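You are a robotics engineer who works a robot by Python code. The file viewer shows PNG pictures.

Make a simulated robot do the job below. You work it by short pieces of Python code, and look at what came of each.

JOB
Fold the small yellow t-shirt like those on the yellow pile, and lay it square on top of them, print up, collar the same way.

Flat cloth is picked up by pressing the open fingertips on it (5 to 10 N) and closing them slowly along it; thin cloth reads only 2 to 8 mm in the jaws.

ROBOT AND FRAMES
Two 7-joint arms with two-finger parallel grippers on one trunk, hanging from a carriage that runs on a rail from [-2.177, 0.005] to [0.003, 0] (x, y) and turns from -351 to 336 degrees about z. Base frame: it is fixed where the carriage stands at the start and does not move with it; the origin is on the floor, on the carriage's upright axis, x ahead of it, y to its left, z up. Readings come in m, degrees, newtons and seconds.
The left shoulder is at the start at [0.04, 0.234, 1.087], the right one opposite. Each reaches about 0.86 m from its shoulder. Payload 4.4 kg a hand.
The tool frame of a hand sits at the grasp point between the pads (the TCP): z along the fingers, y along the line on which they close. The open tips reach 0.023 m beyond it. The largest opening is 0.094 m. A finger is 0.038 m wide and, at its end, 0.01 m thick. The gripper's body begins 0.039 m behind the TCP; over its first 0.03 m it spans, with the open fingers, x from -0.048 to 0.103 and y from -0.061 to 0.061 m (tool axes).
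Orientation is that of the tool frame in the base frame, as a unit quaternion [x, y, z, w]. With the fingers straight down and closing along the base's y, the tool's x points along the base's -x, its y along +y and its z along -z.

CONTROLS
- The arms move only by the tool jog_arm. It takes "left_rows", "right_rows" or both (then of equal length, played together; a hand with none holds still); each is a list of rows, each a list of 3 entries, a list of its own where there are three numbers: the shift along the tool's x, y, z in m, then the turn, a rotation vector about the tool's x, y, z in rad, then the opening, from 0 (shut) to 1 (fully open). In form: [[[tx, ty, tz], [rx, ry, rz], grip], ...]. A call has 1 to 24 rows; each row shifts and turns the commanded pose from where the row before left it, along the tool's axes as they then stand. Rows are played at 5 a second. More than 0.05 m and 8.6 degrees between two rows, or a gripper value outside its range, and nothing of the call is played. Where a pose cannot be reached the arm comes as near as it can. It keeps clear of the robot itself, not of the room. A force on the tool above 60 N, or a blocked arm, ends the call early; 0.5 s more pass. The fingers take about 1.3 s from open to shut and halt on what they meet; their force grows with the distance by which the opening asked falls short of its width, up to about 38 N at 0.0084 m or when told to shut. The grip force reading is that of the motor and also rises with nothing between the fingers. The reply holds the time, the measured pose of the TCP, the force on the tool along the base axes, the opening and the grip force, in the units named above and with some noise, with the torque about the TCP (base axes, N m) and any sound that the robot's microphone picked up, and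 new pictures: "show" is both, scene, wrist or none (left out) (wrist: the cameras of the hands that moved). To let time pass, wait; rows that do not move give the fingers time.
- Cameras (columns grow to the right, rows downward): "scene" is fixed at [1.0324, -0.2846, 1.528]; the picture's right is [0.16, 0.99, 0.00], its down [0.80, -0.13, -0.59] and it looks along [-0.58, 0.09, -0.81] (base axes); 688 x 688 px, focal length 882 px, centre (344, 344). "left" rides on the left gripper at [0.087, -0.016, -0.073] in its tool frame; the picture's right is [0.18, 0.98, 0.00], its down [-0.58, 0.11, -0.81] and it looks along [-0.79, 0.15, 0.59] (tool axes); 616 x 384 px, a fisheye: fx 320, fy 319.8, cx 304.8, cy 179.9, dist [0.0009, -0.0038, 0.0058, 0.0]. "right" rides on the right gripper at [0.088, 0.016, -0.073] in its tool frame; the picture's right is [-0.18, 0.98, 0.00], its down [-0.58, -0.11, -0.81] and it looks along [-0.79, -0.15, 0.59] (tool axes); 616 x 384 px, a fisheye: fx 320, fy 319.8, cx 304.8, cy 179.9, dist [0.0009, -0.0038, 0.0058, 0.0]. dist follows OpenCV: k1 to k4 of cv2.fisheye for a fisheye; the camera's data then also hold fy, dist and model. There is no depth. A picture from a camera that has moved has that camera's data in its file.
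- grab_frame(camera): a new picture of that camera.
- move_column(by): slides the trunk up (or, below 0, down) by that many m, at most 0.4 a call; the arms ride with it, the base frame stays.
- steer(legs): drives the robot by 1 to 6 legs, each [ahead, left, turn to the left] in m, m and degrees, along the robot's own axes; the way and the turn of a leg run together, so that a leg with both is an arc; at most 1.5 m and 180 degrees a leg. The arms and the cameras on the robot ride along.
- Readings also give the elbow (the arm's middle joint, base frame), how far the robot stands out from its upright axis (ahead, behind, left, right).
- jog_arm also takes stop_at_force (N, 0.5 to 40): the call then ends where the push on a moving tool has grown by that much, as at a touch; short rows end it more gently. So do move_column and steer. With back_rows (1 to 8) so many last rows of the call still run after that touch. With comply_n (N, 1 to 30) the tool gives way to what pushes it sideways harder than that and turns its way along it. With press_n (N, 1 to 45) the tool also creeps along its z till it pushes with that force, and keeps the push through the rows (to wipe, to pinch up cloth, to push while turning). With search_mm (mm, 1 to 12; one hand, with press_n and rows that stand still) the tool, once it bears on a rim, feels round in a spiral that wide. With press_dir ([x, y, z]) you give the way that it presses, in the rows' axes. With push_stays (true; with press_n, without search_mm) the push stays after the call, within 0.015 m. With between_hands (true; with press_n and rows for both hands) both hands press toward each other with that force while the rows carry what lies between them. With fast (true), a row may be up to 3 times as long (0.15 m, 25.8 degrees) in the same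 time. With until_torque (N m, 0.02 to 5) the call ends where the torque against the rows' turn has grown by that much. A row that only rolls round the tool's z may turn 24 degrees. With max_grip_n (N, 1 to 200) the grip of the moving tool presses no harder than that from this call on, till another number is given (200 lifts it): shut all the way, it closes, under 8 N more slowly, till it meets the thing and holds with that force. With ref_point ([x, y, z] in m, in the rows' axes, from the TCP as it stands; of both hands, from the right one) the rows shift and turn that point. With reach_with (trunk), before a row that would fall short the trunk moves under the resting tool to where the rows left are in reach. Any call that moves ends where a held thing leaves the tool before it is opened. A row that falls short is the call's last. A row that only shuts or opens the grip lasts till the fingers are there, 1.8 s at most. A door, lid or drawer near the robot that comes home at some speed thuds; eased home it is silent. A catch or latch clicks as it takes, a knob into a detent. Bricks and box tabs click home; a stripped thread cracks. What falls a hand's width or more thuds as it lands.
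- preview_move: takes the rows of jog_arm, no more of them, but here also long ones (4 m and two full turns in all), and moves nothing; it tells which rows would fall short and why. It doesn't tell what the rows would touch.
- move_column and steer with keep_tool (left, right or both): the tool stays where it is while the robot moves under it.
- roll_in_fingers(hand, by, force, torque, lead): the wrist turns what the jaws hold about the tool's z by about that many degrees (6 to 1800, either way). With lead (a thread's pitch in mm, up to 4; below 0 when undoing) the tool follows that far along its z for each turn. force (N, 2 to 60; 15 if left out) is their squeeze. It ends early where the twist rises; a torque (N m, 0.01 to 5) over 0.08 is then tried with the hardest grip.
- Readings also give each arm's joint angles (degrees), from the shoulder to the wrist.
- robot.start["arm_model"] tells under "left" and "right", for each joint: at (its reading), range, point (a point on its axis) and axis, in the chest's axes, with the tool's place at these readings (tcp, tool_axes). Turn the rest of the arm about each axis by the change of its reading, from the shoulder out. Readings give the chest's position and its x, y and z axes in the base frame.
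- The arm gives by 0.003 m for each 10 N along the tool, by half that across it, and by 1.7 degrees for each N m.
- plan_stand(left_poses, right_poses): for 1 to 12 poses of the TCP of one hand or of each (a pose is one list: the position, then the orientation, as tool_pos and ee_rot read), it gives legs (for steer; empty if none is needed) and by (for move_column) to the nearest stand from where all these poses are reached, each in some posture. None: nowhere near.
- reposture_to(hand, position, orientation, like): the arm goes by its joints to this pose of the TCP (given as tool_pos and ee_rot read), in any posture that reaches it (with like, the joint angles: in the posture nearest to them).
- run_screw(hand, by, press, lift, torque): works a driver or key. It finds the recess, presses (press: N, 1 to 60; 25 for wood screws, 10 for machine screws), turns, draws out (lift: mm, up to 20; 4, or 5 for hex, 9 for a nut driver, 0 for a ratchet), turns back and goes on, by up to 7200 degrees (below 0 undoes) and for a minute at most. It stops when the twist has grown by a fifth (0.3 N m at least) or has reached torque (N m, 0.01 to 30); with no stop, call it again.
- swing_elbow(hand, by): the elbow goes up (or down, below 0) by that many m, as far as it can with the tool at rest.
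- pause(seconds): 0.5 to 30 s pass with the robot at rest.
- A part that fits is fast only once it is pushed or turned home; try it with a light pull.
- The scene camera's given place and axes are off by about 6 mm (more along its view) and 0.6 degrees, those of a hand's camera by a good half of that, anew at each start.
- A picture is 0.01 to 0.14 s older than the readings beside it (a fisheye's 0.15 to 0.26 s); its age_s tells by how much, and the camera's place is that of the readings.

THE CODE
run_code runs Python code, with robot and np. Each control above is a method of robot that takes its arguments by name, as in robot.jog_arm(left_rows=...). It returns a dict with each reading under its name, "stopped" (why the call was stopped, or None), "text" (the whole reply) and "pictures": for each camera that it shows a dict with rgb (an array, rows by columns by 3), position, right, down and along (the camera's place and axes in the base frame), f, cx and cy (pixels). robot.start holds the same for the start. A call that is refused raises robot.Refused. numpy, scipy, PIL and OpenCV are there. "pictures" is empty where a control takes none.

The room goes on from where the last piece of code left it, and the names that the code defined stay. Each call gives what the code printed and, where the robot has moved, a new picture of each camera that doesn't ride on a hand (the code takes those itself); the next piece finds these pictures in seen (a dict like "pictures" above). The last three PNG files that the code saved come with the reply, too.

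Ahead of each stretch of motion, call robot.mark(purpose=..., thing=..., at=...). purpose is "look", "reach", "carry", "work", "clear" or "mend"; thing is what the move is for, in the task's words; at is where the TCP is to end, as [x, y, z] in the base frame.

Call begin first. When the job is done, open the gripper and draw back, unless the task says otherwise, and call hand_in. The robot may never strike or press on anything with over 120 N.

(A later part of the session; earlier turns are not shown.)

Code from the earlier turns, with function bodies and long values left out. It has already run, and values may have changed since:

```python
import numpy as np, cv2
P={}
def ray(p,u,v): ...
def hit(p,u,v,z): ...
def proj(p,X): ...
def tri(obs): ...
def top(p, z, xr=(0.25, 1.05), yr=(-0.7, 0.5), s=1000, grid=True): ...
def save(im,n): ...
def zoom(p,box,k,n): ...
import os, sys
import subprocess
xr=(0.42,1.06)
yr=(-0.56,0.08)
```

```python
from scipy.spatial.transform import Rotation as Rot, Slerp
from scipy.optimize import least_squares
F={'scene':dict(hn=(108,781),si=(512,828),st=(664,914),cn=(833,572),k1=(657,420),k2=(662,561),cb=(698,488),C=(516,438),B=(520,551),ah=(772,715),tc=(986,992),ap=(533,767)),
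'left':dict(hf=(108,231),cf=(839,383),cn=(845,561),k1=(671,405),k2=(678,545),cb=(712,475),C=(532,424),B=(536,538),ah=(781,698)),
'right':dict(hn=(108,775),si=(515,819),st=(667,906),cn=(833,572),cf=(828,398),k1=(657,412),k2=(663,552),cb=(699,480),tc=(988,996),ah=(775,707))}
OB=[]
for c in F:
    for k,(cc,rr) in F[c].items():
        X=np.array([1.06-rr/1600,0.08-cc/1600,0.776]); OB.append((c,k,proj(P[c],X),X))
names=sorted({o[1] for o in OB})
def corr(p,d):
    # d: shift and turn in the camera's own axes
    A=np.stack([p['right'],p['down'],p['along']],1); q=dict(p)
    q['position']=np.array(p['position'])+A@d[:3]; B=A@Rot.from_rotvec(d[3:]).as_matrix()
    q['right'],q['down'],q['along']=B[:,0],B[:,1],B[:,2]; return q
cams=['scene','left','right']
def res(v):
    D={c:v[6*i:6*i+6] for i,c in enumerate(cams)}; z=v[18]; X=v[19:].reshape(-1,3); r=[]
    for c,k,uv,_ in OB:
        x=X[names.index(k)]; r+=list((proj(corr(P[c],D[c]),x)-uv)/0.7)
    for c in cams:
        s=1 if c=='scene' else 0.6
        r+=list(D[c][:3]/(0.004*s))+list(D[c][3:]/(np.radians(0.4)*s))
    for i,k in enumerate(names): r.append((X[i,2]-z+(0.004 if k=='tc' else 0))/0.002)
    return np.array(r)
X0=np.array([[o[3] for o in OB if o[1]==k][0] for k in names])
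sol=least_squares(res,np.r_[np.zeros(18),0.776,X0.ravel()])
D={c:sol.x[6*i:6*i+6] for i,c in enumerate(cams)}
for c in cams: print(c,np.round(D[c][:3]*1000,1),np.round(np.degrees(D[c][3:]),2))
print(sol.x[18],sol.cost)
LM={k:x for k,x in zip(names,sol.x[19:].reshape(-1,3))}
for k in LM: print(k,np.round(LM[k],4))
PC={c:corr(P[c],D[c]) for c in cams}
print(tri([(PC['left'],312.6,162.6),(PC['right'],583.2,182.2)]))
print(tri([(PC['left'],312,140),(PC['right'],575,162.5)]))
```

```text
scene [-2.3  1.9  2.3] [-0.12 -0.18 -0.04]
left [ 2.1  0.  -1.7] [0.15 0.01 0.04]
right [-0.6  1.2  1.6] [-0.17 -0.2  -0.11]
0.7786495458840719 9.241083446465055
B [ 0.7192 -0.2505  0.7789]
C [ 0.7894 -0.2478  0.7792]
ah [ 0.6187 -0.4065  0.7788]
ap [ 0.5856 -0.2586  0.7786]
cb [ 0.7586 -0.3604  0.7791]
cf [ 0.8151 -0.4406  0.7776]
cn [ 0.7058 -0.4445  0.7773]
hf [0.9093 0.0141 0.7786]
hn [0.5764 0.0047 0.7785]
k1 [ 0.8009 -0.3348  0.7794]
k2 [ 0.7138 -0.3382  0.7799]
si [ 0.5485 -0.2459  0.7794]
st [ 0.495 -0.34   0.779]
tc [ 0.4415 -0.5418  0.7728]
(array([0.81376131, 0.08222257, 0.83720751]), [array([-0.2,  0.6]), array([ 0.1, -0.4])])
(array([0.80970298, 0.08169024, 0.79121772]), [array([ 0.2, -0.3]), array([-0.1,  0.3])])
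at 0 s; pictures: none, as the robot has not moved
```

```python
ST=dict(robot.start)
def upd(r):
    for k,v in r.items():
        if k not in('pictures','text'): ST[k]=v
    return r
def meas(h): return np.array(ST[h+'_tool_pos'],float),Rot.from_quat(ST[h+'_ee_rot'])
CMD={h:meas(h) for h in('left','right')}
GR={'left':1.0,'right':1.0}
def orient(xdeg,tilt=0,tdir=0):
    x=np.array([np.cos(np.radians(xdeg)),np.sin(np.radians(xdeg)),0]); z=np.array([0,0,-1.]); y=np.cross(z,x)
    R=Rot.from_matrix(np.stack([x,y,z],1))
    d=np.array([np.cos(np.radians(tdir)),np.sin(np.radians(tdir)),0])   # fingers lean to point toward d
    return Rot.from_rotvec(np.cross(z,d)*np.radians(tilt))*R
def rows_from(start,poses,grips):
    p,R=start; rows=[]
    for (q,S),g in zip(poses,grips):
        rows.append([[float(v) for v in R.inv().apply(q-p)],[float(v) for v in (R.inv()*S).as_rotvec()],float(g)]); p,R=q,S
    return rows
def ease(n,k=0.6):
    t=np.arange(1,n+1)/n; return (1-k)*t+k*(0.5-0.5*np.cos(np.pi*t))
def line(a,b,n,k=0.6):
    sl=Slerp([0,1],Rot.concatenate([a[1],b[1]]))
    return [(a[0]+(b[0]-a[0])*t,sl(min(t,1))) for t in ease(n,k)]
def mk(paths,grips=None):
    kw={}
    for h,ps in paths.items():
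        g=(grips or {}).get(h,GR[h]); g=[g]*len(ps) if np.isscalar(g) else list(g)
        kw[h+'_rows']=rows_from(CMD[h],ps,g)
    return kw
def stepmax(kw): return {k:(round(max(np.linalg.norm(r[0]) for r in v),4),round(np.degrees(max(np.linalg.norm(r[1]) for r in v)),1),len(v)) for k,v in kw.items()}
def go(paths,grips=None,quiet=False,**opt):
    kw=mk(paths,grips); r=upd(robot.jog_arm(**kw,**opt))
    for h,ps in paths.items():
        GR[h]=kw[h+'_rows'][-1][2]
        CMD[h]=ps[-1] if not r['stopped'] else meas(h)
    if not quiet: print(r['text'])
    for h in paths:
        m=meas(h); print(h,'off aim mm',np.round((m[0]-paths[h][-1][0])*1000,1),'deg',round(np.degrees((m[1]*paths[h][-1][1].inv()).magnitude()),2))
    return r
def pic(c,n=1):
    ps=[robot.grab_frame(camera=c)['pictures'][c] for i in range(n)]
    p=dict(ps[-1]); p['rgb']=np.mean([q['rgb'].astype(float) for q in ps],0).astype(np.uint8)
    return corr(p,D[c])
# own arm model
AM=robot.start['arm_model']
def fk(h,q):
    m=AM[h]; R=np.eye(3); t=np.zeros(3); pts=[];axs=[]
    for i in range(7):
        a=np.array(m['axis'][i]);a=a/np.linalg.norm(a); p=np.array(m['point'][i])
        pts.append(R@p+t);axs.append(R@a)
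        Q=Rot.from_rotvec(a*np.radians(q[i]-m['at'][i])).as_matrix()
        t=t+R@(p-Q@p); R=R@Q
    return R@np.array(m['tcp'])+t,R@np.array(m['tool_axes']).T,np.array(pts),np.array(axs)
def ik(h,pos,R,q0,head=0,cz=1.0865):
    H=Rot.from_euler('z',head,degrees=True); p=H.inv().apply(pos-np.array([0,0,cz])); Rm=(H.inv()*R).as_matrix()
    lo,hi=np.array(AM[h]['range']).T; q=np.array(q0,float)
    for it in range(150):
        t,S,pts,axs=fk(h,q); e=np.r_[p-t,0.2*Rot.from_matrix(Rm@S.T).as_rotvec()]
        if np.linalg.norm(e)<2e-4: break
        J=np.r_[np.cross(axs,t-pts).T,0.2*axs.T]
        dq=np.degrees(J.T@np.linalg.solve(J@J.T+2e-4*np.eye(6),e)); dq*=min(1,10/np.abs(dq).max())
        q=np.clip(q+dq,lo+2,hi-2)
    return q,np.linalg.norm(e),H.apply(pts)+[0,0,cz]
CC=(LM['cn']+LM['cf'])/2; HC=(LM['hn']+LM['hf'])/2
a0=(HC-CC);a0[2]=0;LEN=np.linalg.norm(a0);a0/=LEN; n0=np.array([a0[1],-a0[0],0]); phi0=np.degrees(np.arctan2(a0[1],a0[0]))
print(CC,HC,LEN,phi0)
ZT=0.774
gR=CC+0.047*a0-0.09*n0; gL=CC+0.430*a0-0.09*n0
gR[2]=gL[2]=0.779+0.023+0.05
hov={'left':(gL,orient(phi0)),'right':(gR,orient(phi0+180))}
paths={h:line(CMD[h],hov[h],16) for h in hov}
kw=mk(paths); print(stepmax(kw)); print(robot.preview_move(**kw)['text'])
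for h in hov:
    print(ik(h,hov[h][0]-[0,0,0.055],hov[h][1],ST[h+'_joint angles'])[:2])
# pile's top corners
for nm,uv in dict(farR=(312.8,163),nearR=(364,69),tipR=(401.5,61),tipL=(462.5,88.5),nearL=(471.5,113.5),farmid=(394,186.3)).items(): print(nm,np.round(hit(PC['left'],*uv,0.836),4))
```

```text
[ 0.76043658 -0.44251688  0.77741832] [0.74282878 0.00939511 0.77857571] 0.4522548858901247 92.23128162982071
{'left_rows': (np.float64(0.0214), np.float64(7.3), 16), 'right_rows': (np.float64(0.0268), np.float64(7.7), 16)}
every row is in reach
(array([ 80.46974939,  -2.12838169, -96.05922853,  42.59711547,
        87.68321718, -79.15466739, -42.32134069]), np.float64(1.746990809259284e-05))
(array([  88.23870348,   35.66515125, -114.73636987,   49.47592787,
        106.29689407,  -69.7157113 ,  -81.03310781]), np.float64(8.105749730240856e-05))
farR [0.8147 0.0831 0.836 ]
nearR [0.6336 0.1066 0.836 ]
tipR [0.6116 0.1462 0.836 ]
tipL [0.6268 0.2424 0.836 ]
nearL [0.6623 0.28   0.836 ]
farmid [0.8499 0.2353 0.836 ]
at 0 s; pictures: scene
```

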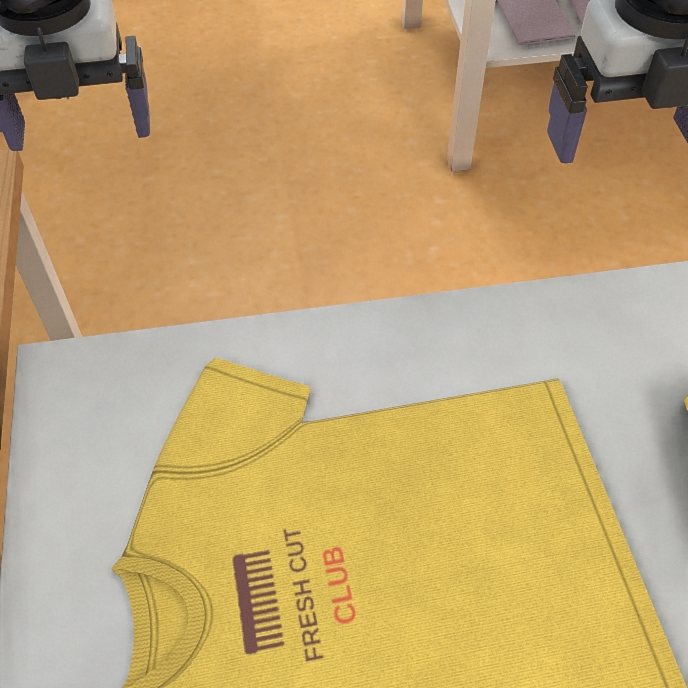

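```python
robot.mark(purpose='reach',thing='small yellow t-shirt, near fold line at hem and shoulder',at=[float(gL[0]),float(gL[1]),0.80])
g=np.linspace(1,0.64,9)[1:].tolist()+[0.64]*8
r=go(paths,{'left':g,'right':g})
H1={c:pic(c) for c in cams}
def draw(p,pts,n,k=2):
    im=cv2.resize(p['rgb'],None,fx=k,fy=k,interpolation=cv2.INTER_CUBIC)
    for X in pts:
        u=(proj(p,X)+0.5)*k-0.5; cv2.drawMarker(im,(int(round(u[0])),int(round(u[1]))),(255,0,0),cv2.MARKER_CROSS,10,1)
    save(im,n)
pts=list(LM.values())+[np.r_[gL[:2],0.779],np.r_[gR[:2],0.779]]
draw(H1['left'],pts,'a.png');draw(H1['right'],pts,'b.png')
```

```text
t: 3.7
left_tool_pos: [0.653, -0.0164, 0.8518]
left_ee_rot: [0.694, 0.72, 0.001, -0.002]
left_wrist_force: [-0.4, -0.8, 1.7]
left_wrist_torque: [0.13, -0.22, -0.04]
left_finger_gap: 0.0605
left_grip_force: 0.1
left_joint angles: [84.6, -0.3, -93.5, 47.2, 88.4, -84.1, -40.1]
left_elbow: [0.413, 0.201, 1.05]
right_tool_pos: [0.6687, -0.3984, 0.8515]
right_ee_rot: [0.721, -0.693, -0.002, -0.001]
right_wrist_force: [0.6, 1.3, 2.9]
right_wrist_torque: [-0.29, -0.04, -0.14]
right_finger_gap: 0.0601
right_grip_force: 0.1
right_joint angles: [93.0, 37.8, -112.7, 53.3, 104.9, -75.0, -79.3]
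right_elbow: [0.354, -0.441, 1.091]
left joints allow a turn about the tool's z of: [130.0, -210.0]
right joints allow a turn about the tool's z of: [260.0, -90.0]
trunk travel left (down, up): [-0.224, 0.546]
robot x, y, heading: [0.0018, 0.0002, 0.3]
stands out: [0.72, 0.09, 0.29, 0.52]
chest position: [0.0, 0.0001, 1.0864]
chest axes: [[1.0, 0.0, 0.0], [0.0, 1.0, 0.0001], [0.0, -0.0001, 1.0]]
left off aim mm [-0.8 -0.1 -0.2] deg 0.28
right off aim mm [ 0.   0.7 -0.5] deg 0.26
at 4 s; pictures: scene, a.png, b.png
```

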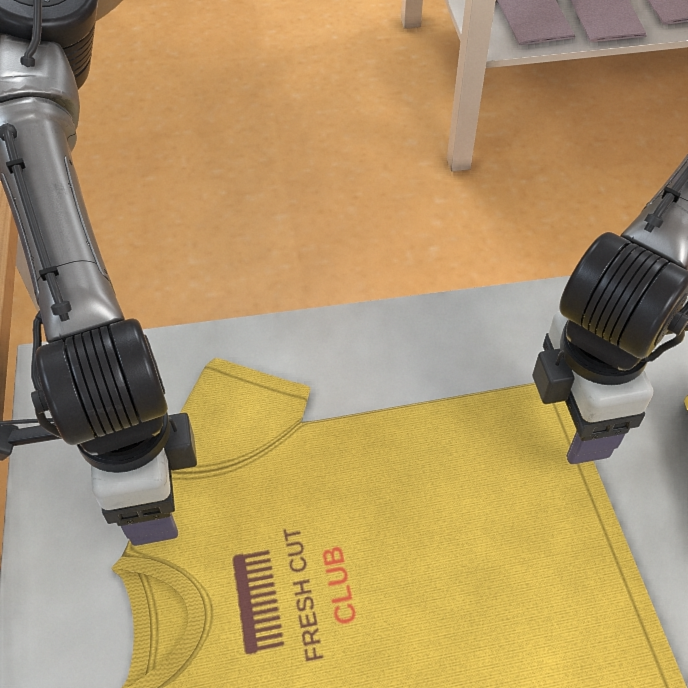

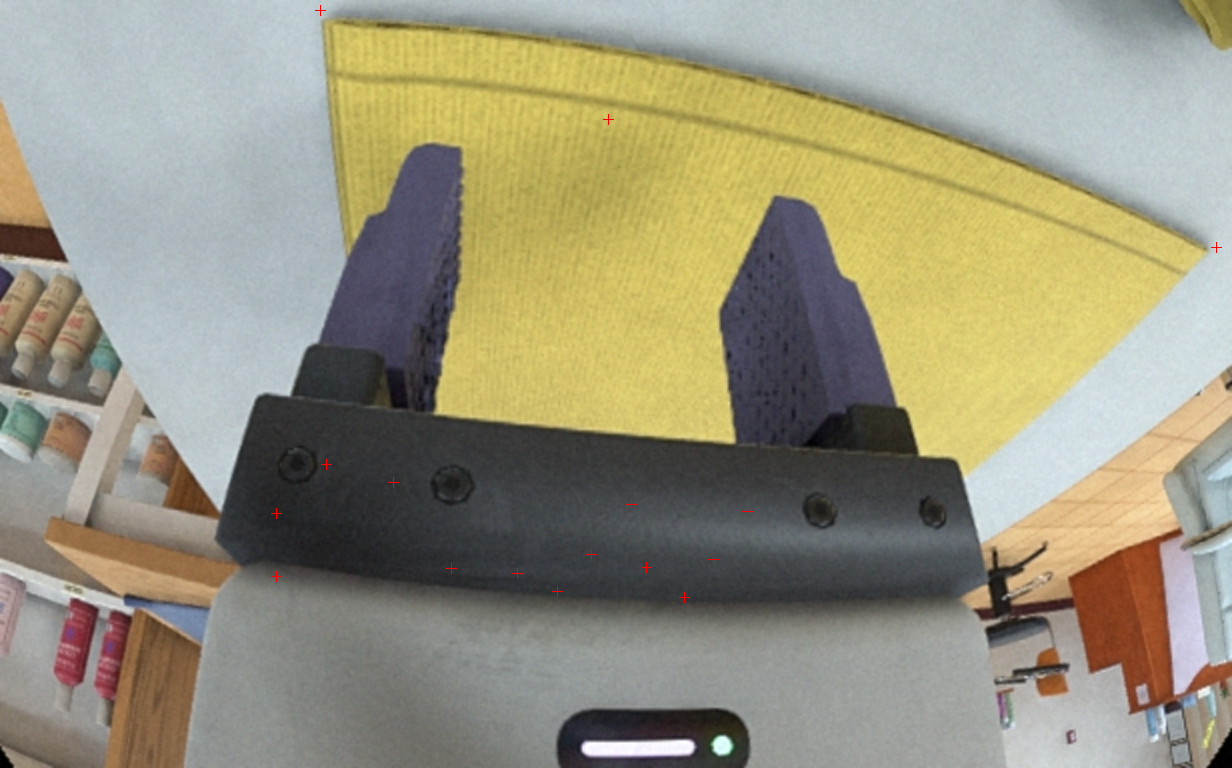

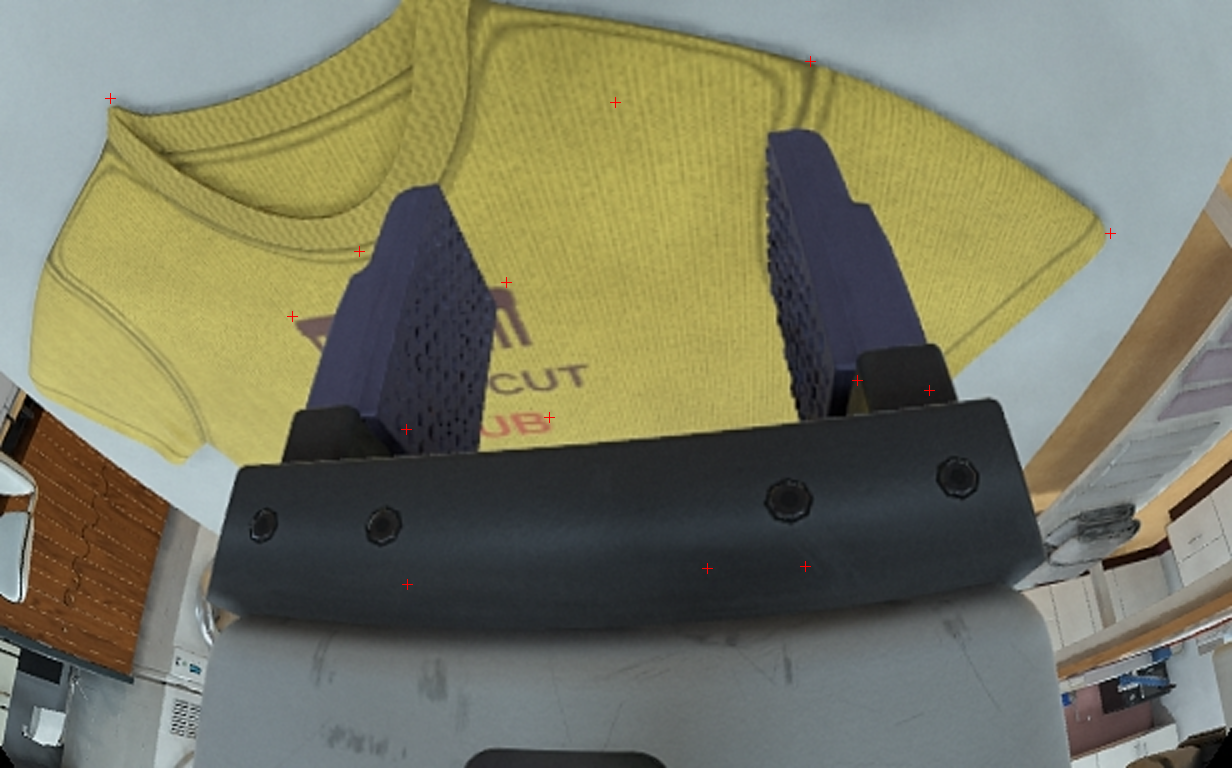

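```python
gL=gL-0.002*a0
tg={'left':(np.r_[gL[:2],0.804],hov['left'][1]),'right':(np.r_[gR[:2],0.804],hov['right'][1])}
r=go({h:line(CMD[h],tg[h],5,1) for h in tg},quiet=True)
print(r['left_wrist_force'],r['right_wrist_force'],r['stopped'])
r=go({h:[CMD[h]]*6 for h in tg},press_n=8)
H2={c:pic(c) for c in cams}
draw(H2['left'],[],'a.png');draw(H2['right'],[],'b.png')
```

```text
left off aim mm [-0.  -0.5  1.7] deg 0.26
right off aim mm [ 0.4 -0.1  1.3] deg 0.28
[-3.0, 0.7, 6.0] [-1.9, 1.0, 5.4] None
t: 6.4
left_tool_pos: [0.6537, -0.0188, 0.8056]
left_ee_rot: [0.693, 0.721, 0.002, -0.002]
left_wrist_force: [-2.3, 1.2, 7.9]
left_mean force: [-2.31, 1.07, 7.16]
left_wrist_torque: [0.07, 0.03, 0.01]
left_finger_gap: 0.0605
left_grip_force: 0.0
left_joint angles: [80.6, -2.1, -94.1, 43.2, 86.1, -80.8, -41.8]
left_elbow: [0.408, 0.189, 1.022]
right_tool_pos: [0.6699, -0.3991, 0.805]
right_ee_rot: [0.72, -0.694, 0.0, -0.002]
right_wrist_force: [-1.8, 1.1, 8.0]
right_mean force: [-1.85, 1.05, 7.16]
right_wrist_torque: [-0.38, -0.12, 0.0]
right_finger_gap: 0.0601
right_grip_force: 0.0
right_joint angles: [88.8, 36.1, -113.9, 50.1, 105.8, -70.5, -80.7]
right_elbow: [0.359, -0.432, 1.066]
left joints allow a turn about the tool's z of: [130.0, -210.0]
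right joints allow a turn about the tool's z of: [260.0, -90.0]
trunk travel left (down, up): [-0.224, 0.546]
robot x, y, heading: [0.0018, 0.0002, 0.3]
stands out: [0.72, 0.09, 0.29, 0.52]
chest position: [0.0006, -0.0001, 1.0857]
chest axes: [[1.0, 0.0, 0.0005], [0.0, 1.0, -0.0001], [-0.0005, 0.0001, 1.0]]
left off aim mm [-0.1 -0.5  1.6] deg 0.33
right off aim mm [ 1.2 -0.   1. ] deg 0.26
at 7 s; pictures: scene, a.png, b.png
```

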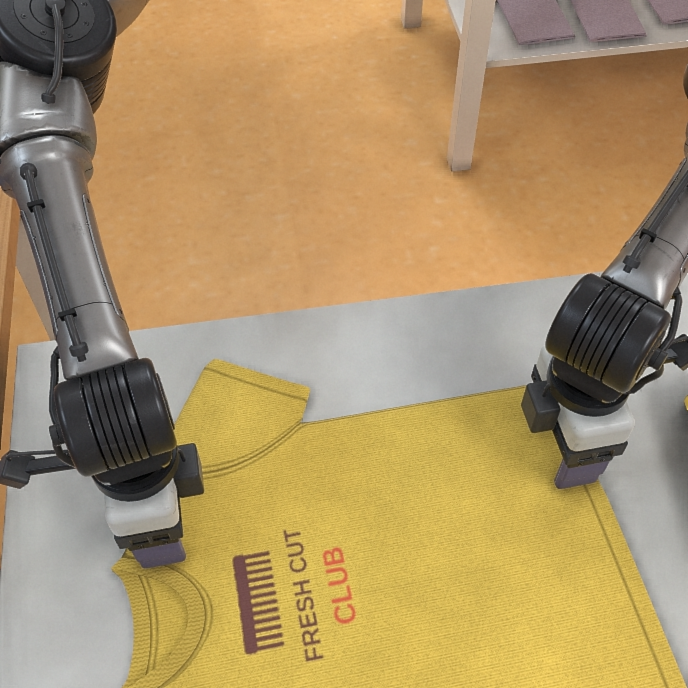

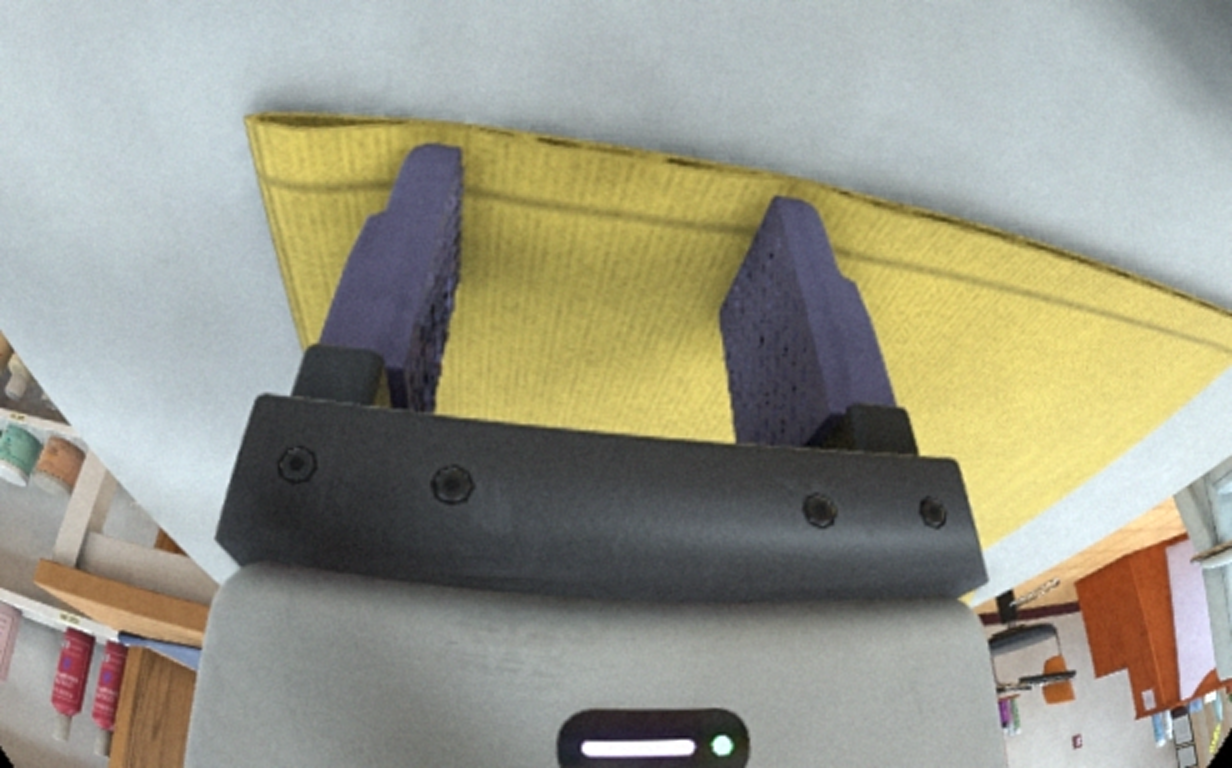

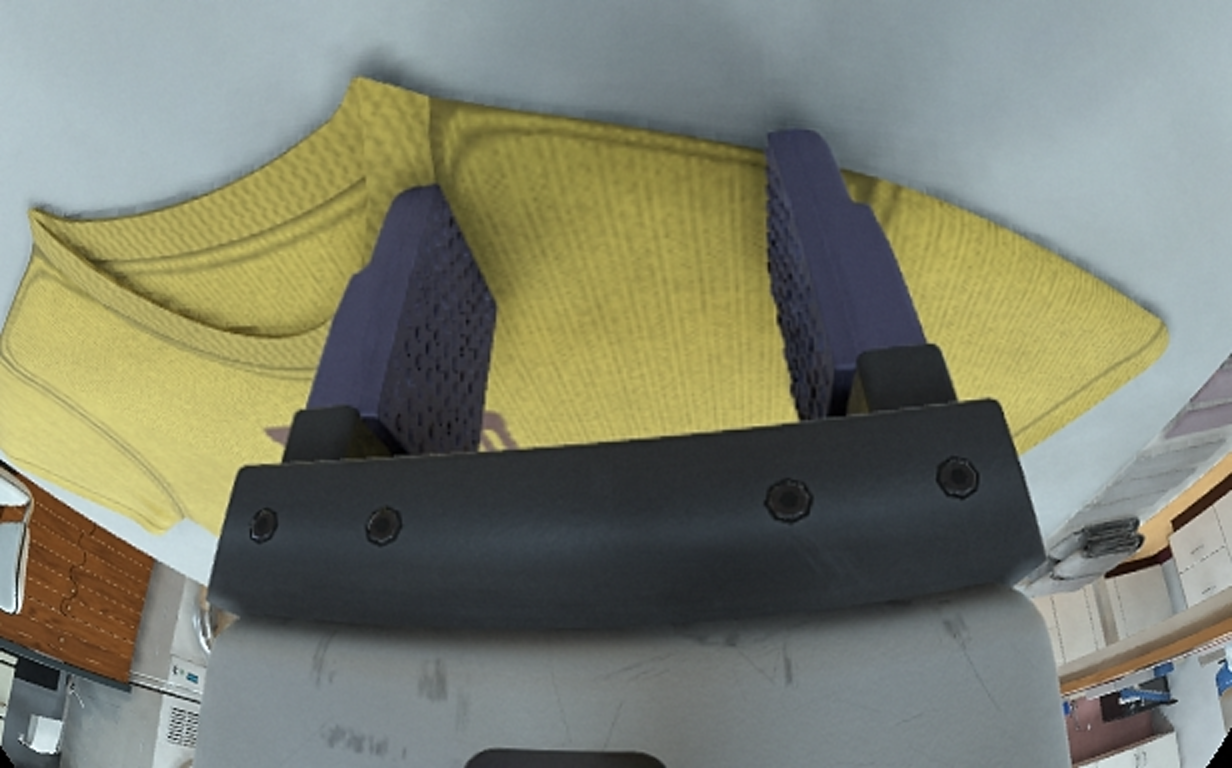

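```python
robot.mark(purpose='work',thing='small yellow t-shirt: pinch up the fold line',at=[float(gL[0]),float(gL[1]),0.805])
g=np.linspace(0.64,0,13)[1:].tolist()+[0,0]
r=go({h:[CMD[h]]*14 for h in tg},{'left':g,'right':g},press_n=8)
H3={c:pic(c) for c in cams}
draw(H3['left'],[],'a.png');draw(H3['right'],[],'b.png')
```

```text
t: 17.2
left_tool_pos: [0.6554, -0.0194, 0.8058]
left_ee_rot: [0.692, 0.722, 0.002, 0.001]
left_wrist_force: [0.0, -0.4, 8.6]
left_mean force: [0.25, -1.32, 8.02]
left_wrist_torque: [0.29, -0.09, -0.07]
left_finger_gap: 0.0063
left_grip_force: 8.8
left_joint angles: [80.4, -2.1, -93.6, 43.1, 85.5, -80.7, -41.7]
left_elbow: [0.408, 0.189, 1.021]
right_tool_pos: [0.6713, -0.399, 0.805]
right_ee_rot: [0.722, -0.692, -0.001, -0.001]
right_wrist_force: [0.4, 1.9, 9.0]
right_mean force: [1.03, 2.73, 8.02]
right_wrist_torque: [-0.21, 0.13, -0.16]
right_finger_gap: 0.0062
right_grip_force: 4.4
right_joint angles: [88.5, 35.9, -113.3, 49.6, 105.4, -71.0, -81.1]
right_elbow: [0.36, -0.4311, 1.065]
left joints allow a turn about the tool's z of: [130.0, -210.0]
right joints allow a turn about the tool's z of: [260.0, -90.0]
trunk travel left (down, up): [-0.224, 0.546]
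robot x, y, heading: [0.0018, 0.0002, 0.3]
stands out: [0.72, 0.09, 0.29, 0.52]
chest position: [0.0011, -0.0001, 1.0856]
chest axes: [[1.0, 0.0, 0.001], [0.0, 1.0, -0.0001], [-0.001, 0.0001, 1.0]]
left off aim mm [ 1.6 -1.1  1.8] deg 0.32
right off aim mm [2.6 0.1 1. ] deg 0.26
at 17 s; pictures: scene, a.png, b.png
```

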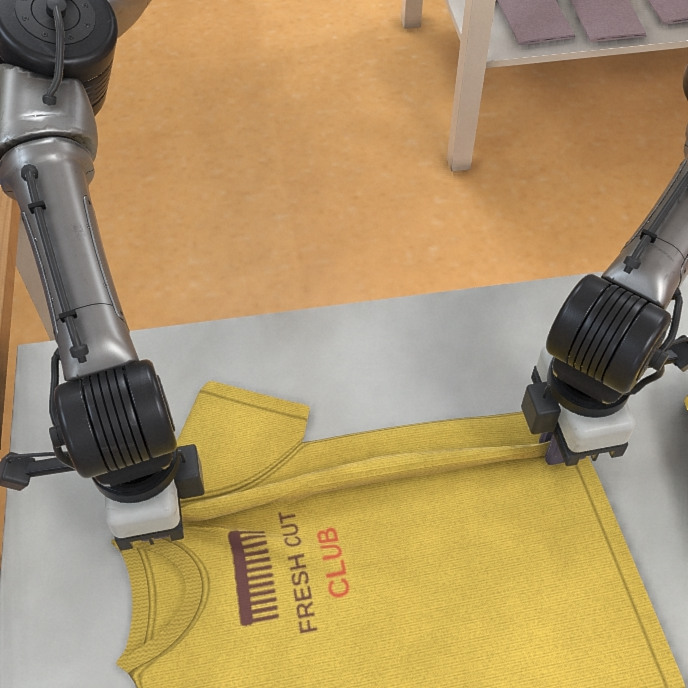

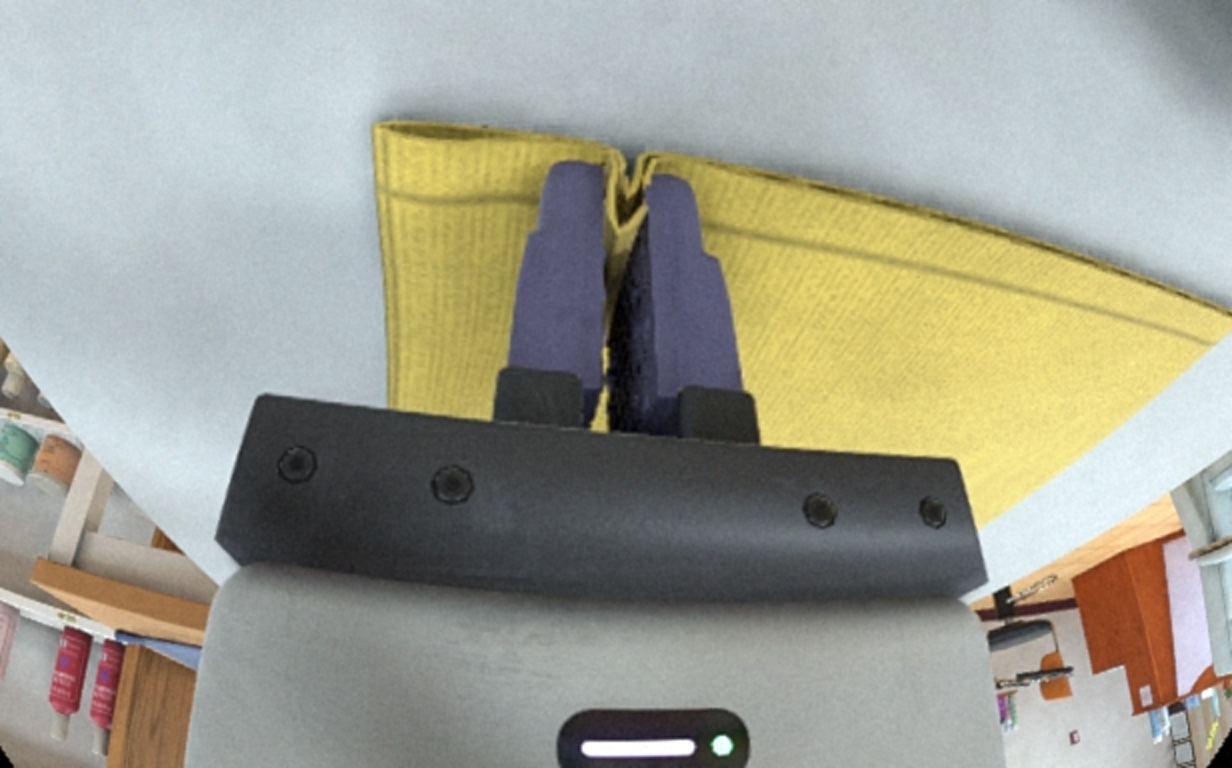

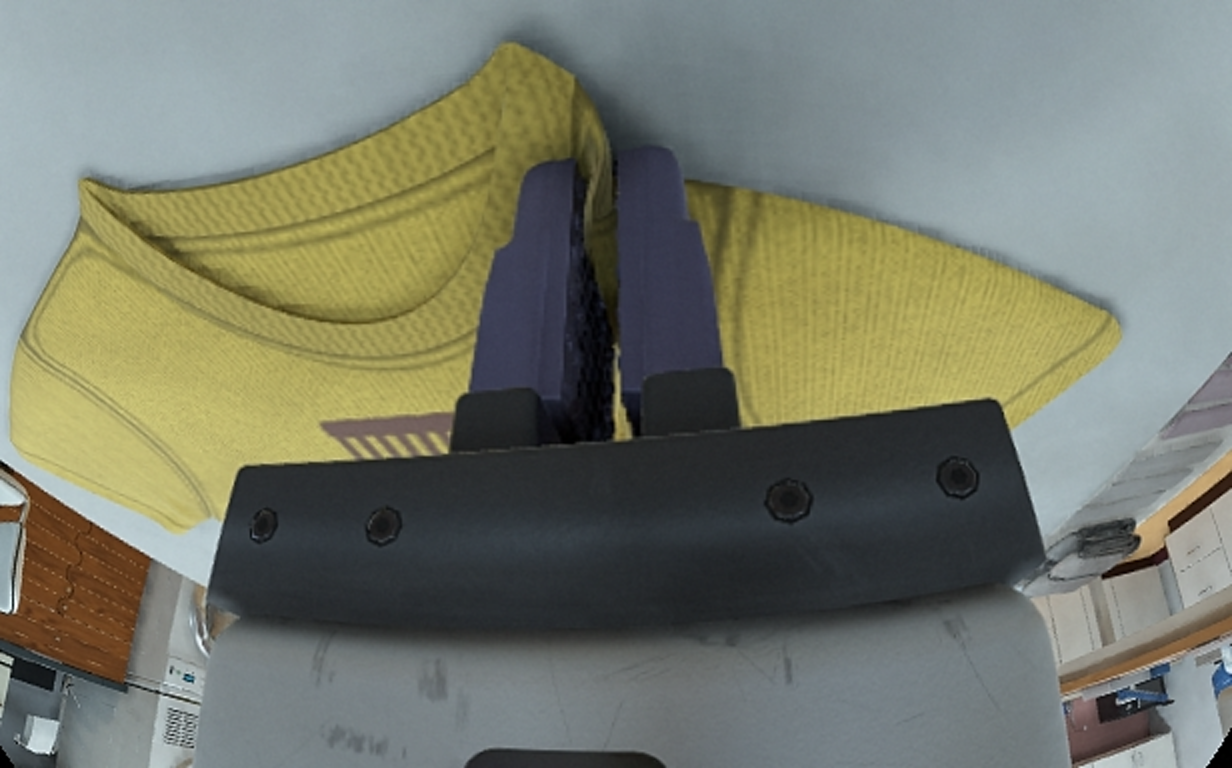

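```python
ZT=0.780
def av(phi): return np.array([np.cos(np.radians(phi)),np.sin(np.radians(phi)),0]),np.array([np.sin(np.radians(phi)),-np.cos(np.radians(phi)),0])
ALG={'right':0.047,'left':0.428}
def hold(h,C,phi,lat,hz,tilt):
    a,n=av(phi); p=np.r_[C[:2],0]+ALG[h]*a+lat*n; p[2]=ZT+hz
    return p,orient(phi+(0 if h=='left' else 180),tilt,phi-90)
def wristd(h,pose,head,cz=1.0865):
    w=pose[0]-0.162*pose[1].apply([0,0,1]); s=Rot.from_euler('z',head,degrees=True).apply([0.04,0.2344*(1 if h=='left' else -1),0])+[0,0,cz]
    return np.linalg.norm(w-s)
for phi,C in[(35,(0.49,-0.37)),(40,(0.49,-0.38)),(30,(0.49,-0.35)),(25,(0.48,-0.33)),(45,(0.50,-0.38))]:
    for head in(-30,-38,-45):
        s=''
        for nm,lat,hz,t in[('start',-0.11,0.37,45),('rev',0.085,0.19,50),('end',-0.09,0.03,40)]:
            s+=f' {nm} '+' '.join(f'{wristd(h,hold(h,C,phi,lat,hz,t),head):.3f}' for h in('left','right'))
        print(phi,head,s)
    a,n=av(phi); print('   left end',np.round(hold('left',C,phi,-0.09,0.03,40)[0],3))
def segd(p1,p2,q1,q2):
    t=np.linspace(0,1,30)[:,None]; A=p1+(p2-p1)*t;B=q1+(q2-q1)*t
    return np.min(np.linalg.norm(A[:,None]-B[None],axis=2))
for phi,C in[(35,(0.49,-0.37)),(45,(0.50,-0.38)),(25,(0.48,-0.33))]:
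  for head in(10,0,-10,-20):
    a,n=av(phi);o={}
    for h,sg in(('left',-1),('right',1)):
        p=np.r_[C,0.806]+0.05*a+sg*0.075*n
        o[h]=ik(h,p,orient(phi-90*sg),ST[h+'_joint angles'],head)
    L,Rr=o['left'][2],o['right'][2]
    print(phi,head,'err',round(o['left'][1],4),round(o['right'][1],4),'forearms',round(segd(L[3],L[5],Rr[3],Rr[5]),3),np.round(o['left'][0]),np.round(o['right'][0]))
```

```text
35 -30  start 0.600 0.518 rev 0.721 0.595 end 0.615 0.524
35 -38  start 0.574 0.545 rev 0.690 0.627 end 0.588 0.552
35 -45  start 0.553 0.567 rev 0.665 0.654 end 0.566 0.575
   left end [ 0.789 -0.051  0.81 ]
40 -30  start 0.563 0.499 rev 0.691 0.592 end 0.579 0.508
40 -38  start 0.537 0.526 rev 0.660 0.624 end 0.552 0.536
40 -45  start 0.516 0.549 rev 0.635 0.651 end 0.530 0.560
   left end [ 0.76  -0.036  0.81 ]
30 -30  start 0.635 0.539 rev 0.746 0.598 end 0.648 0.542
30 -38  start 0.608 0.566 rev 0.715 0.630 end 0.621 0.570
30 -45  start 0.588 0.587 rev 0.690 0.656 end 0.599 0.592
   left end [ 0.816 -0.058  0.81 ]
25 -30  start 0.659 0.553 rev 0.760 0.591 end 0.671 0.552
25 -38  start 0.632 0.578 rev 0.729 0.622 end 0.643 0.579
25 -45  start 0.611 0.599 rev 0.704 0.649 end 0.621 0.601
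   left end [ 0.83  -0.068  0.81 ]
45 -30  start 0.533 0.492 rev 0.665 0.596 end 0.550 0.502
45 -38  start 0.507 0.519 rev 0.635 0.628 end 0.522 0.531
45 -45  start 0.487 0.542 rev 0.610 0.655 end 0.501 0.555
   left end [ 0.739 -0.014  0.81 ]
35 10 err 0.2399 0.0 forearms 0.321 [ 73. -21. -90.  36.  74. -86.  11.] [  97.   69. -119.   90.   93.  -67.  -94.]
35 0 err 0.1216 0.0001 forearms 0.212 [ 75. -21. -90.  38.  76. -84.  14.] [  94.   52. -117.   81.   96.  -67.  -98.]
35 -10 err 0.0 0.0 forearms 0.143 [ 79. -17. -94.  51.  82. -82.  24.] [  91.   36. -114.   70.   99.  -69. -103.]
35 -20 err 0.0001 0.0001 forearms 0.136 [ 79.  -2. -94.  66.  82. -82.  33.] [  88.   19. -111.   55.  102.  -72. -111.]
45 10 err 0.2549 0.0001 forearms 0.316 [ 73. -21. -90.  36.  74. -86.  22.] [  96.   66. -118.   87.   94.  -68. -105.]
45 0 err 0.1423 0.0001 forearms 0.213 [ 75. -21. -90.  37.  76. -85.  25.] [  93.   50. -115.   78.   97.  -68. -109.]
45 -10 err 0.0 0.0001 forearms 0.132 [ 78. -19. -94.  48.  82. -82.  33.] [  90.   34. -113.   66.  100.  -70. -115.]
45 -20 err 0.0001 0.0 forearms 0.12 [ 79.  -4. -94.  64.  82. -82.  43.] [  87.   16. -110.   49.  102.  -73. -123.]
25 10 err 0.1737 0.0 forearms 0.276 [ 74. -21. -90.  40.  74. -86.   0.] [  99.   69. -121.   96.   91.  -67.  -78.]
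25 0 err 0.0318 0.0 forearms 0.164 [ 76. -21. -92.  47.  78. -84.   6.] [  95.   53. -118.   88.   95.  -67.  -82.]
25 -10 err 0.0 0.0001 forearms 0.15 [ 79.  -9. -95.  62.  82. -82.  17.] [  93.   37. -115.   77.   98.  -68.  -87.]
25 -20 err 0.0 0.0001 forearms 0.148 [ 80.   5. -95.  74.  82. -82.  25.] [  90.   21. -113.   64.  100.  -70.  -94.]
at 17 s; pictures: none, as the robot has not moved
```

```python
for h in CMD: CMD[h]=(np.r_[CMD[h][0][:2],0.8035],CMD[h][1])
SP=np.linalg.norm((CMD['left'][0]-CMD['right'][0])[:2]); print(SP)
def pair(M,phi,hz,tilt,sp=None):
    a,n=av(phi); sp=sp or SP; o={}
    for h,sg in(('left',1),('right',-1)):
        o[h]=(np.r_[M[:2],ZT+hz]+sg*sp/2*a,orient(phi+(0 if h=='left' else 180),tilt,phi-90))
    return o
def pairs(seq):
    ps=[pair(np.array(s[:2]),*s[2:]) for s in seq]
    return {h:[p[h] for p in ps] for h in('left','right')}
M0=(CMD['left'][0]+CMD['right'][0])[:2]/2
Cf=np.array([0.50,-0.40]); PH=40; af,nf=av(PH)
def Mat(lat): return Cf+(0.047+SP/2)*af[:2]+lat*nf[:2]
print(M0,Mat(-0.11),Mat(0.09))
s0=np.r_[M0,phi0,0.0235,0]; s1=np.r_[M0+[-0.005,-0.003],phi0-4,0.20,15]
seq=[s0+(s1-s0)*t for t in ease(12,0.8)]
paths=pairs(seq); print(stepmax(mk(paths)))
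robot.mark(purpose='work',thing='small yellow t-shirt: lift it by the fold line so that the side hangs behind',at=[float(v) for v in paths['left'][-1][0]])
r=go(paths)
H4={c:pic(c) for c in cams}
draw(H4['left'],[],'a.png');draw(H4['right'],[],'b.png')
```

```text
0.38100000000000006
[ 0.66125815 -0.20870095] [ 0.61122892 -0.16307305] [ 0.73978644 -0.31628194]
{'left_rows': (np.float64(0.0212), np.float64(1.9), 12), 'right_rows': (np.float64(0.0213), np.float64(1.9), 12)}
t: 20.1
left_tool_pos: [0.6618, -0.0218, 0.9791]
left_ee_rot: [0.712, 0.69, 0.09, 0.091]
left_wrist_force: [0.0, -0.6, 0.0]
left_wrist_torque: [0.08, 0.28, 0.0]
left_finger_gap: 0.0057
left_grip_force: 6.8
left_joint angles: [95.0, 4.4, -90.2, 60.7, 82.2, -84.2, -35.2]
left_elbow: [0.414, 0.232, 1.119]
right_tool_pos: [0.6503, -0.4019, 0.9781]
right_ee_rot: [-0.691, 0.711, -0.092, 0.09]
right_wrist_force: [0.2, 2.1, 1.1]
right_wrist_torque: [-0.32, 0.01, -0.13]
right_finger_gap: 0.0036
right_grip_force: 37.8
right_joint angles: [107.6, 49.2, -111.8, 74.8, 97.0, -71.6, -64.3]
right_elbow: [0.298, -0.499, 1.155]
left joints allow a turn about the tool's z of: [130.0, -210.0]
right joints allow a turn about the tool's z of: [240.0, -100.0]
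trunk travel left (down, up): [-0.224, 0.546]
robot x, y, heading: [0.0018, 0.0002, 0.3]
stands out: [0.7, 0.09, 0.3, 0.58]
chest position: [-0.0, -0.0001, 1.0858]
chest axes: [[1.0, 0.0, 0.0], [0.0, 1.0, -0.0001], [0.0, 0.0001, 1.0]]
left off aim mm [-0.3 -0.5 -0.9] deg 0.33
right off aim mm [-0.1  0.2 -1.9] deg 0.26
at 21 s; pictures: scene, a.png, b.png
```

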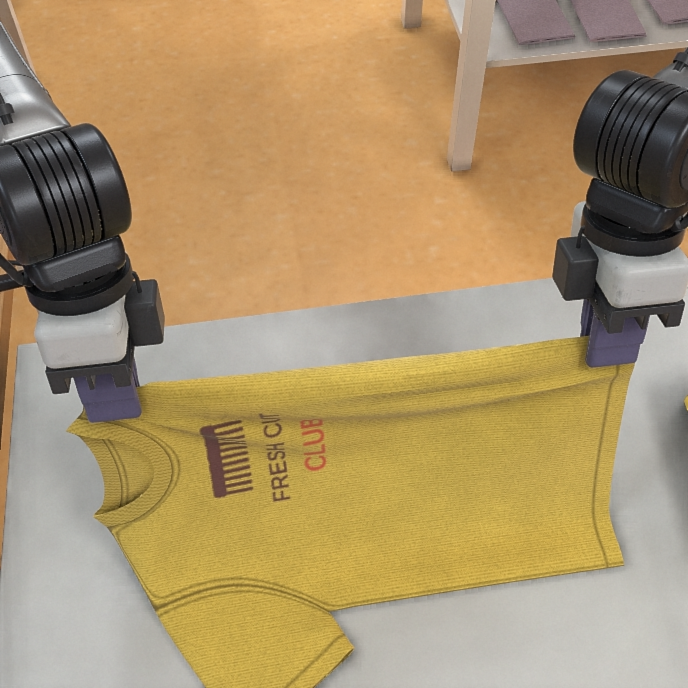

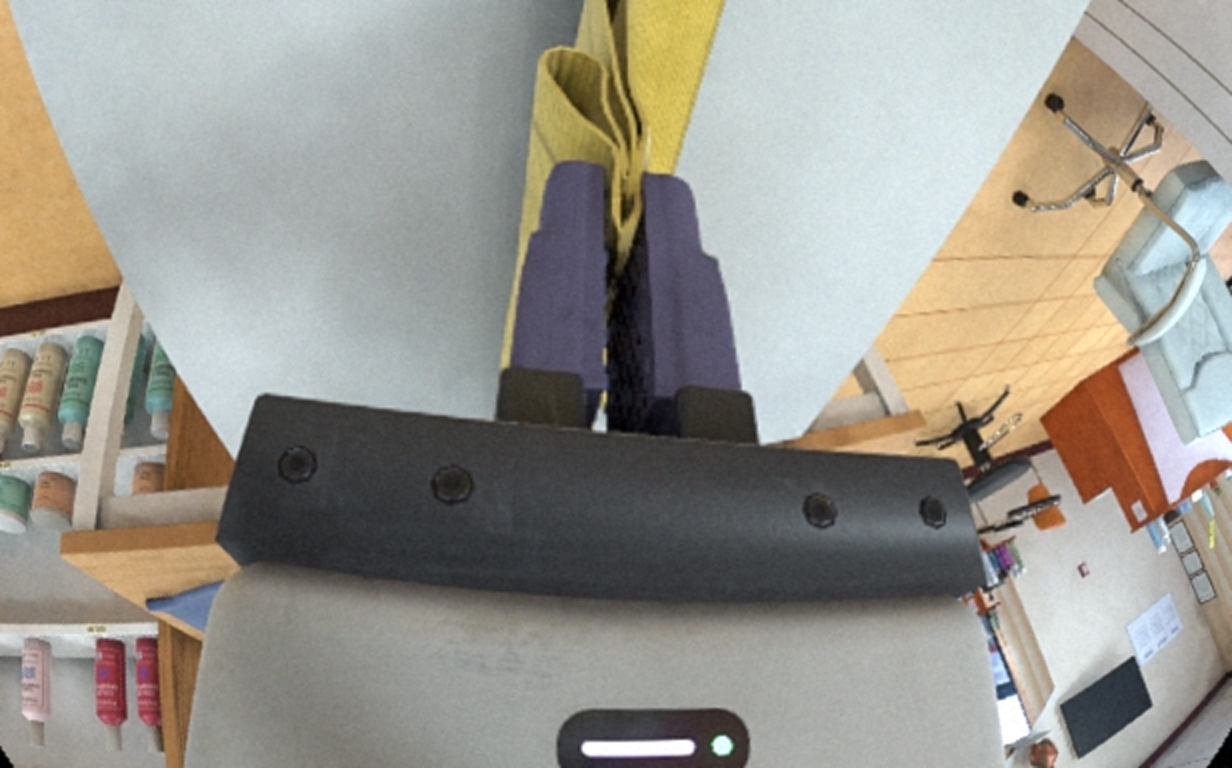

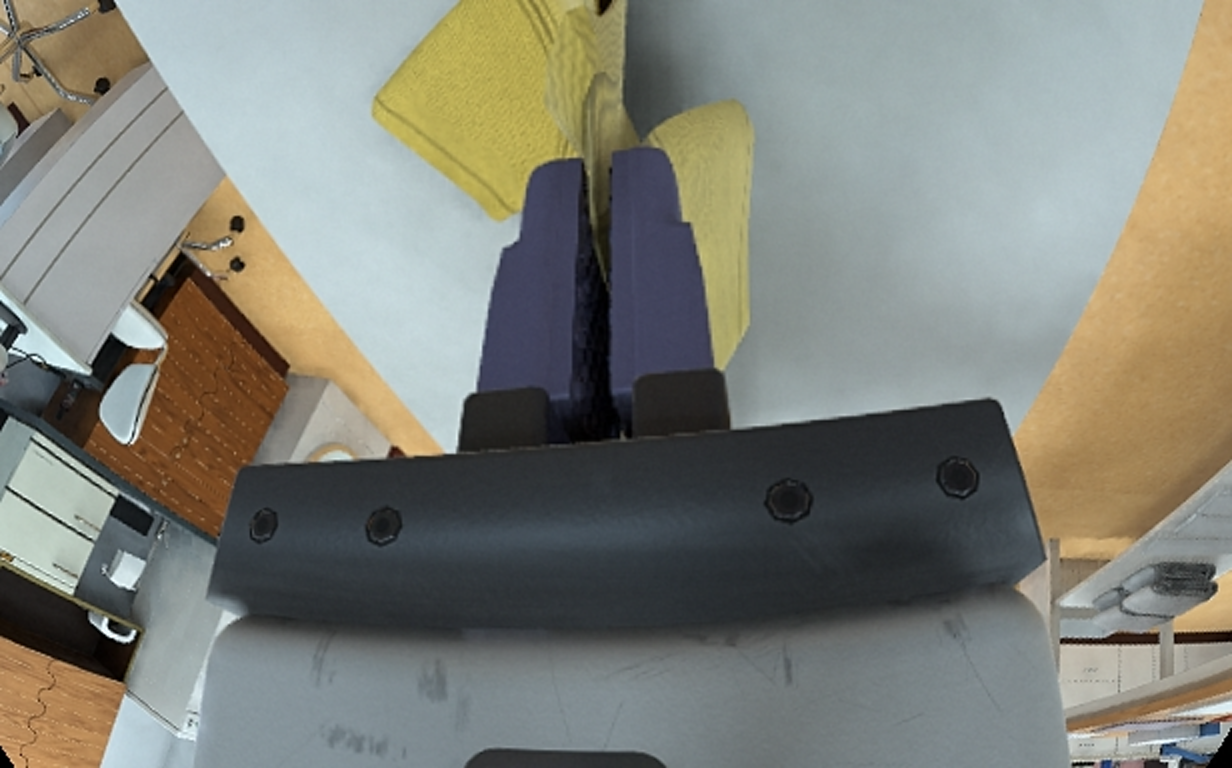

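```python
r=robot.grab_frame(camera='scene'); print(r['text'])
print({h:(np.round(CMD[h][0],4),np.round(CMD[h][1].as_quat(),3)) for h in CMD},GR)
H5={c:pic(c) for c in cams}
# far sleeve corners seen by scene and right camera
print('far sleeve inner',tri([(H5['scene'],354,651),(H5['right'],249,109.5)]))
print('far hem corner',hit(H5['scene'],624,565,0.784),'far armpit',hit(H5['scene'],332,609,0.784))
def sideview(p,M,phi,lat,n,s=1500):
    a,nn=av(phi); us=np.arange(-0.28,0.28,1/s); zs=np.arange(ZT+0.45,ZT-0.02,-1/s)
    U,Z=np.meshgrid(us,zs); X=np.r_[M[:2],0]+U[...,None]*a+lat*nn; X[...,2]=Z
    uv=proj(p,X).astype(np.float32); im=cv2.remap(np.ascontiguousarray(p['rgb']),uv[...,0],uv[...,1],cv2.INTER_CUBIC)
    for z in np.arange(0,0.45,0.05):
        rr=int((0.45-z)*s); cv2.line(im,(0,rr),(25,rr),(255,0,0),1); cv2.putText(im,f'{z:.2f}',(28,rr+4),0,0.45,(255,0,0),1)
    save(im,n)
sideview(H5['scene'],s1[:2],s1[2],0.005,'a.png')
```

```text
taken
{'left': (array([ 0.6621, -0.0213,  0.98  ]), array([0.712, 0.69 , 0.091, 0.094])), 'right': (array([ 0.6504, -0.4021,  0.98  ]), array([-0.69 ,  0.712, -0.094,  0.091]))} {'left': 0.0, 'right': 0.0}
far sleeve inner (array([ 0.81368311, -0.24477582,  0.78125318]), [array([ 0.1, -0.2]), array([-0.1, -0.1])])
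far hem corner [0.77910698 0.00092771 0.784     ] far armpit [ 0.77687747 -0.25775669  0.784     ]
at 21 s; pictures: a.png
```

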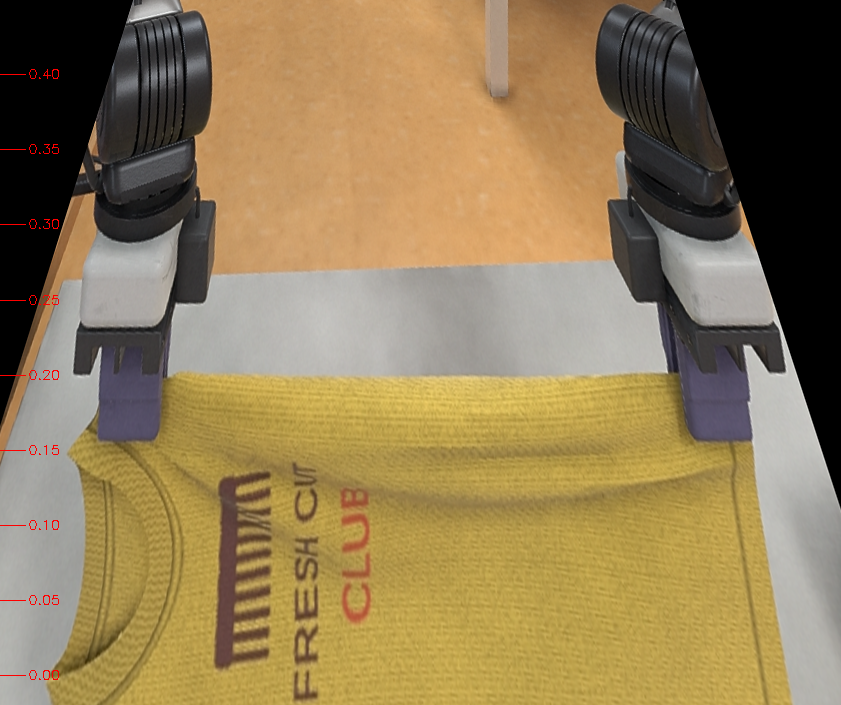

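```python
s2=np.r_[0.600,-0.165,46,0.39,42]
ts=ease(22,0.9)
seq=[]
for t in ts:
    s=s1+(s2-s1)*t
    s[3]=s1[3]+(s2[3]-s1[3])*(1-(1-t)**1.6)     # height leads
    seq.append(s)
paths=pairs(seq); kw=mk(paths); print(stepmax(kw)); pv=robot.preview_move(**kw)['text']; print(pv)
if pv.startswith('every row'):
    robot.mark(purpose='work',thing='small yellow t-shirt: lift it clear to fold both sides under',at=[float(v) for v in paths['left'][-1][0]])
    r=go(paths)
    H6={c:pic(c) for c in cams}
    draw(H6['left'],[],'a.png');draw(H6['right'],[],'b.png')
```

```text
{'left_rows': (np.float64(0.0163), np.float64(3.4), 22), 'right_rows': (np.float64(0.0207), np.float64(3.4), 22)}
every row is in reach
t: 25.3
left_tool_pos: [0.7318, -0.0284, 1.1685]
left_ee_rot: [0.86, 0.366, 0.14, 0.328]
left_wrist_force: [-0.5, -0.1, 1.6]
left_wrist_torque: [0.09, 0.15, -0.14]
left_finger_gap: 0.0057
left_grip_force: 6.3
left_joint angles: [102.6, 3.2, -74.0, 43.5, 88.5, -68.8, -92.5]
left_elbow: [0.405, 0.2249, 1.177]
right_tool_pos: [0.4676, -0.3024, 1.1674]
right_ee_rot: [-0.366, 0.86, -0.328, 0.14]
right_wrist_force: [0.1, -0.5, 0.5]
right_wrist_torque: [0.05, 0.03, 0.05]
right_finger_gap: 0.0036
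right_grip_force: 37.7
right_joint angles: [137.2, 51.3, -111.4, 120.5, 82.1, -102.2, 13.1]
right_elbow: [0.223, -0.508, 1.267]
left joints allow a turn about the tool's z of: [80.0, -260.0]
right joints allow a turn about the tool's z of: [160.0, -180.0]
trunk travel left (down, up): [-0.224, 0.546]
robot x, y, heading: [0.0018, 0.0002, 0.3]
stands out: [0.77, 0.09, 0.31, 0.58]
chest position: [-0.0001, 0.0, 1.0864]
chest axes: [[1.0, 0.0, -0.0001], [0.0, 1.0, 0.0], [0.0001, 0.0, 1.0]]
left off aim mm [-0.5 -0.4 -1.5] deg 0.26
right off aim mm [-0.1 -0.4 -2.6] deg 0.26
at 26 s; pictures: scene, a.png, b.png
```

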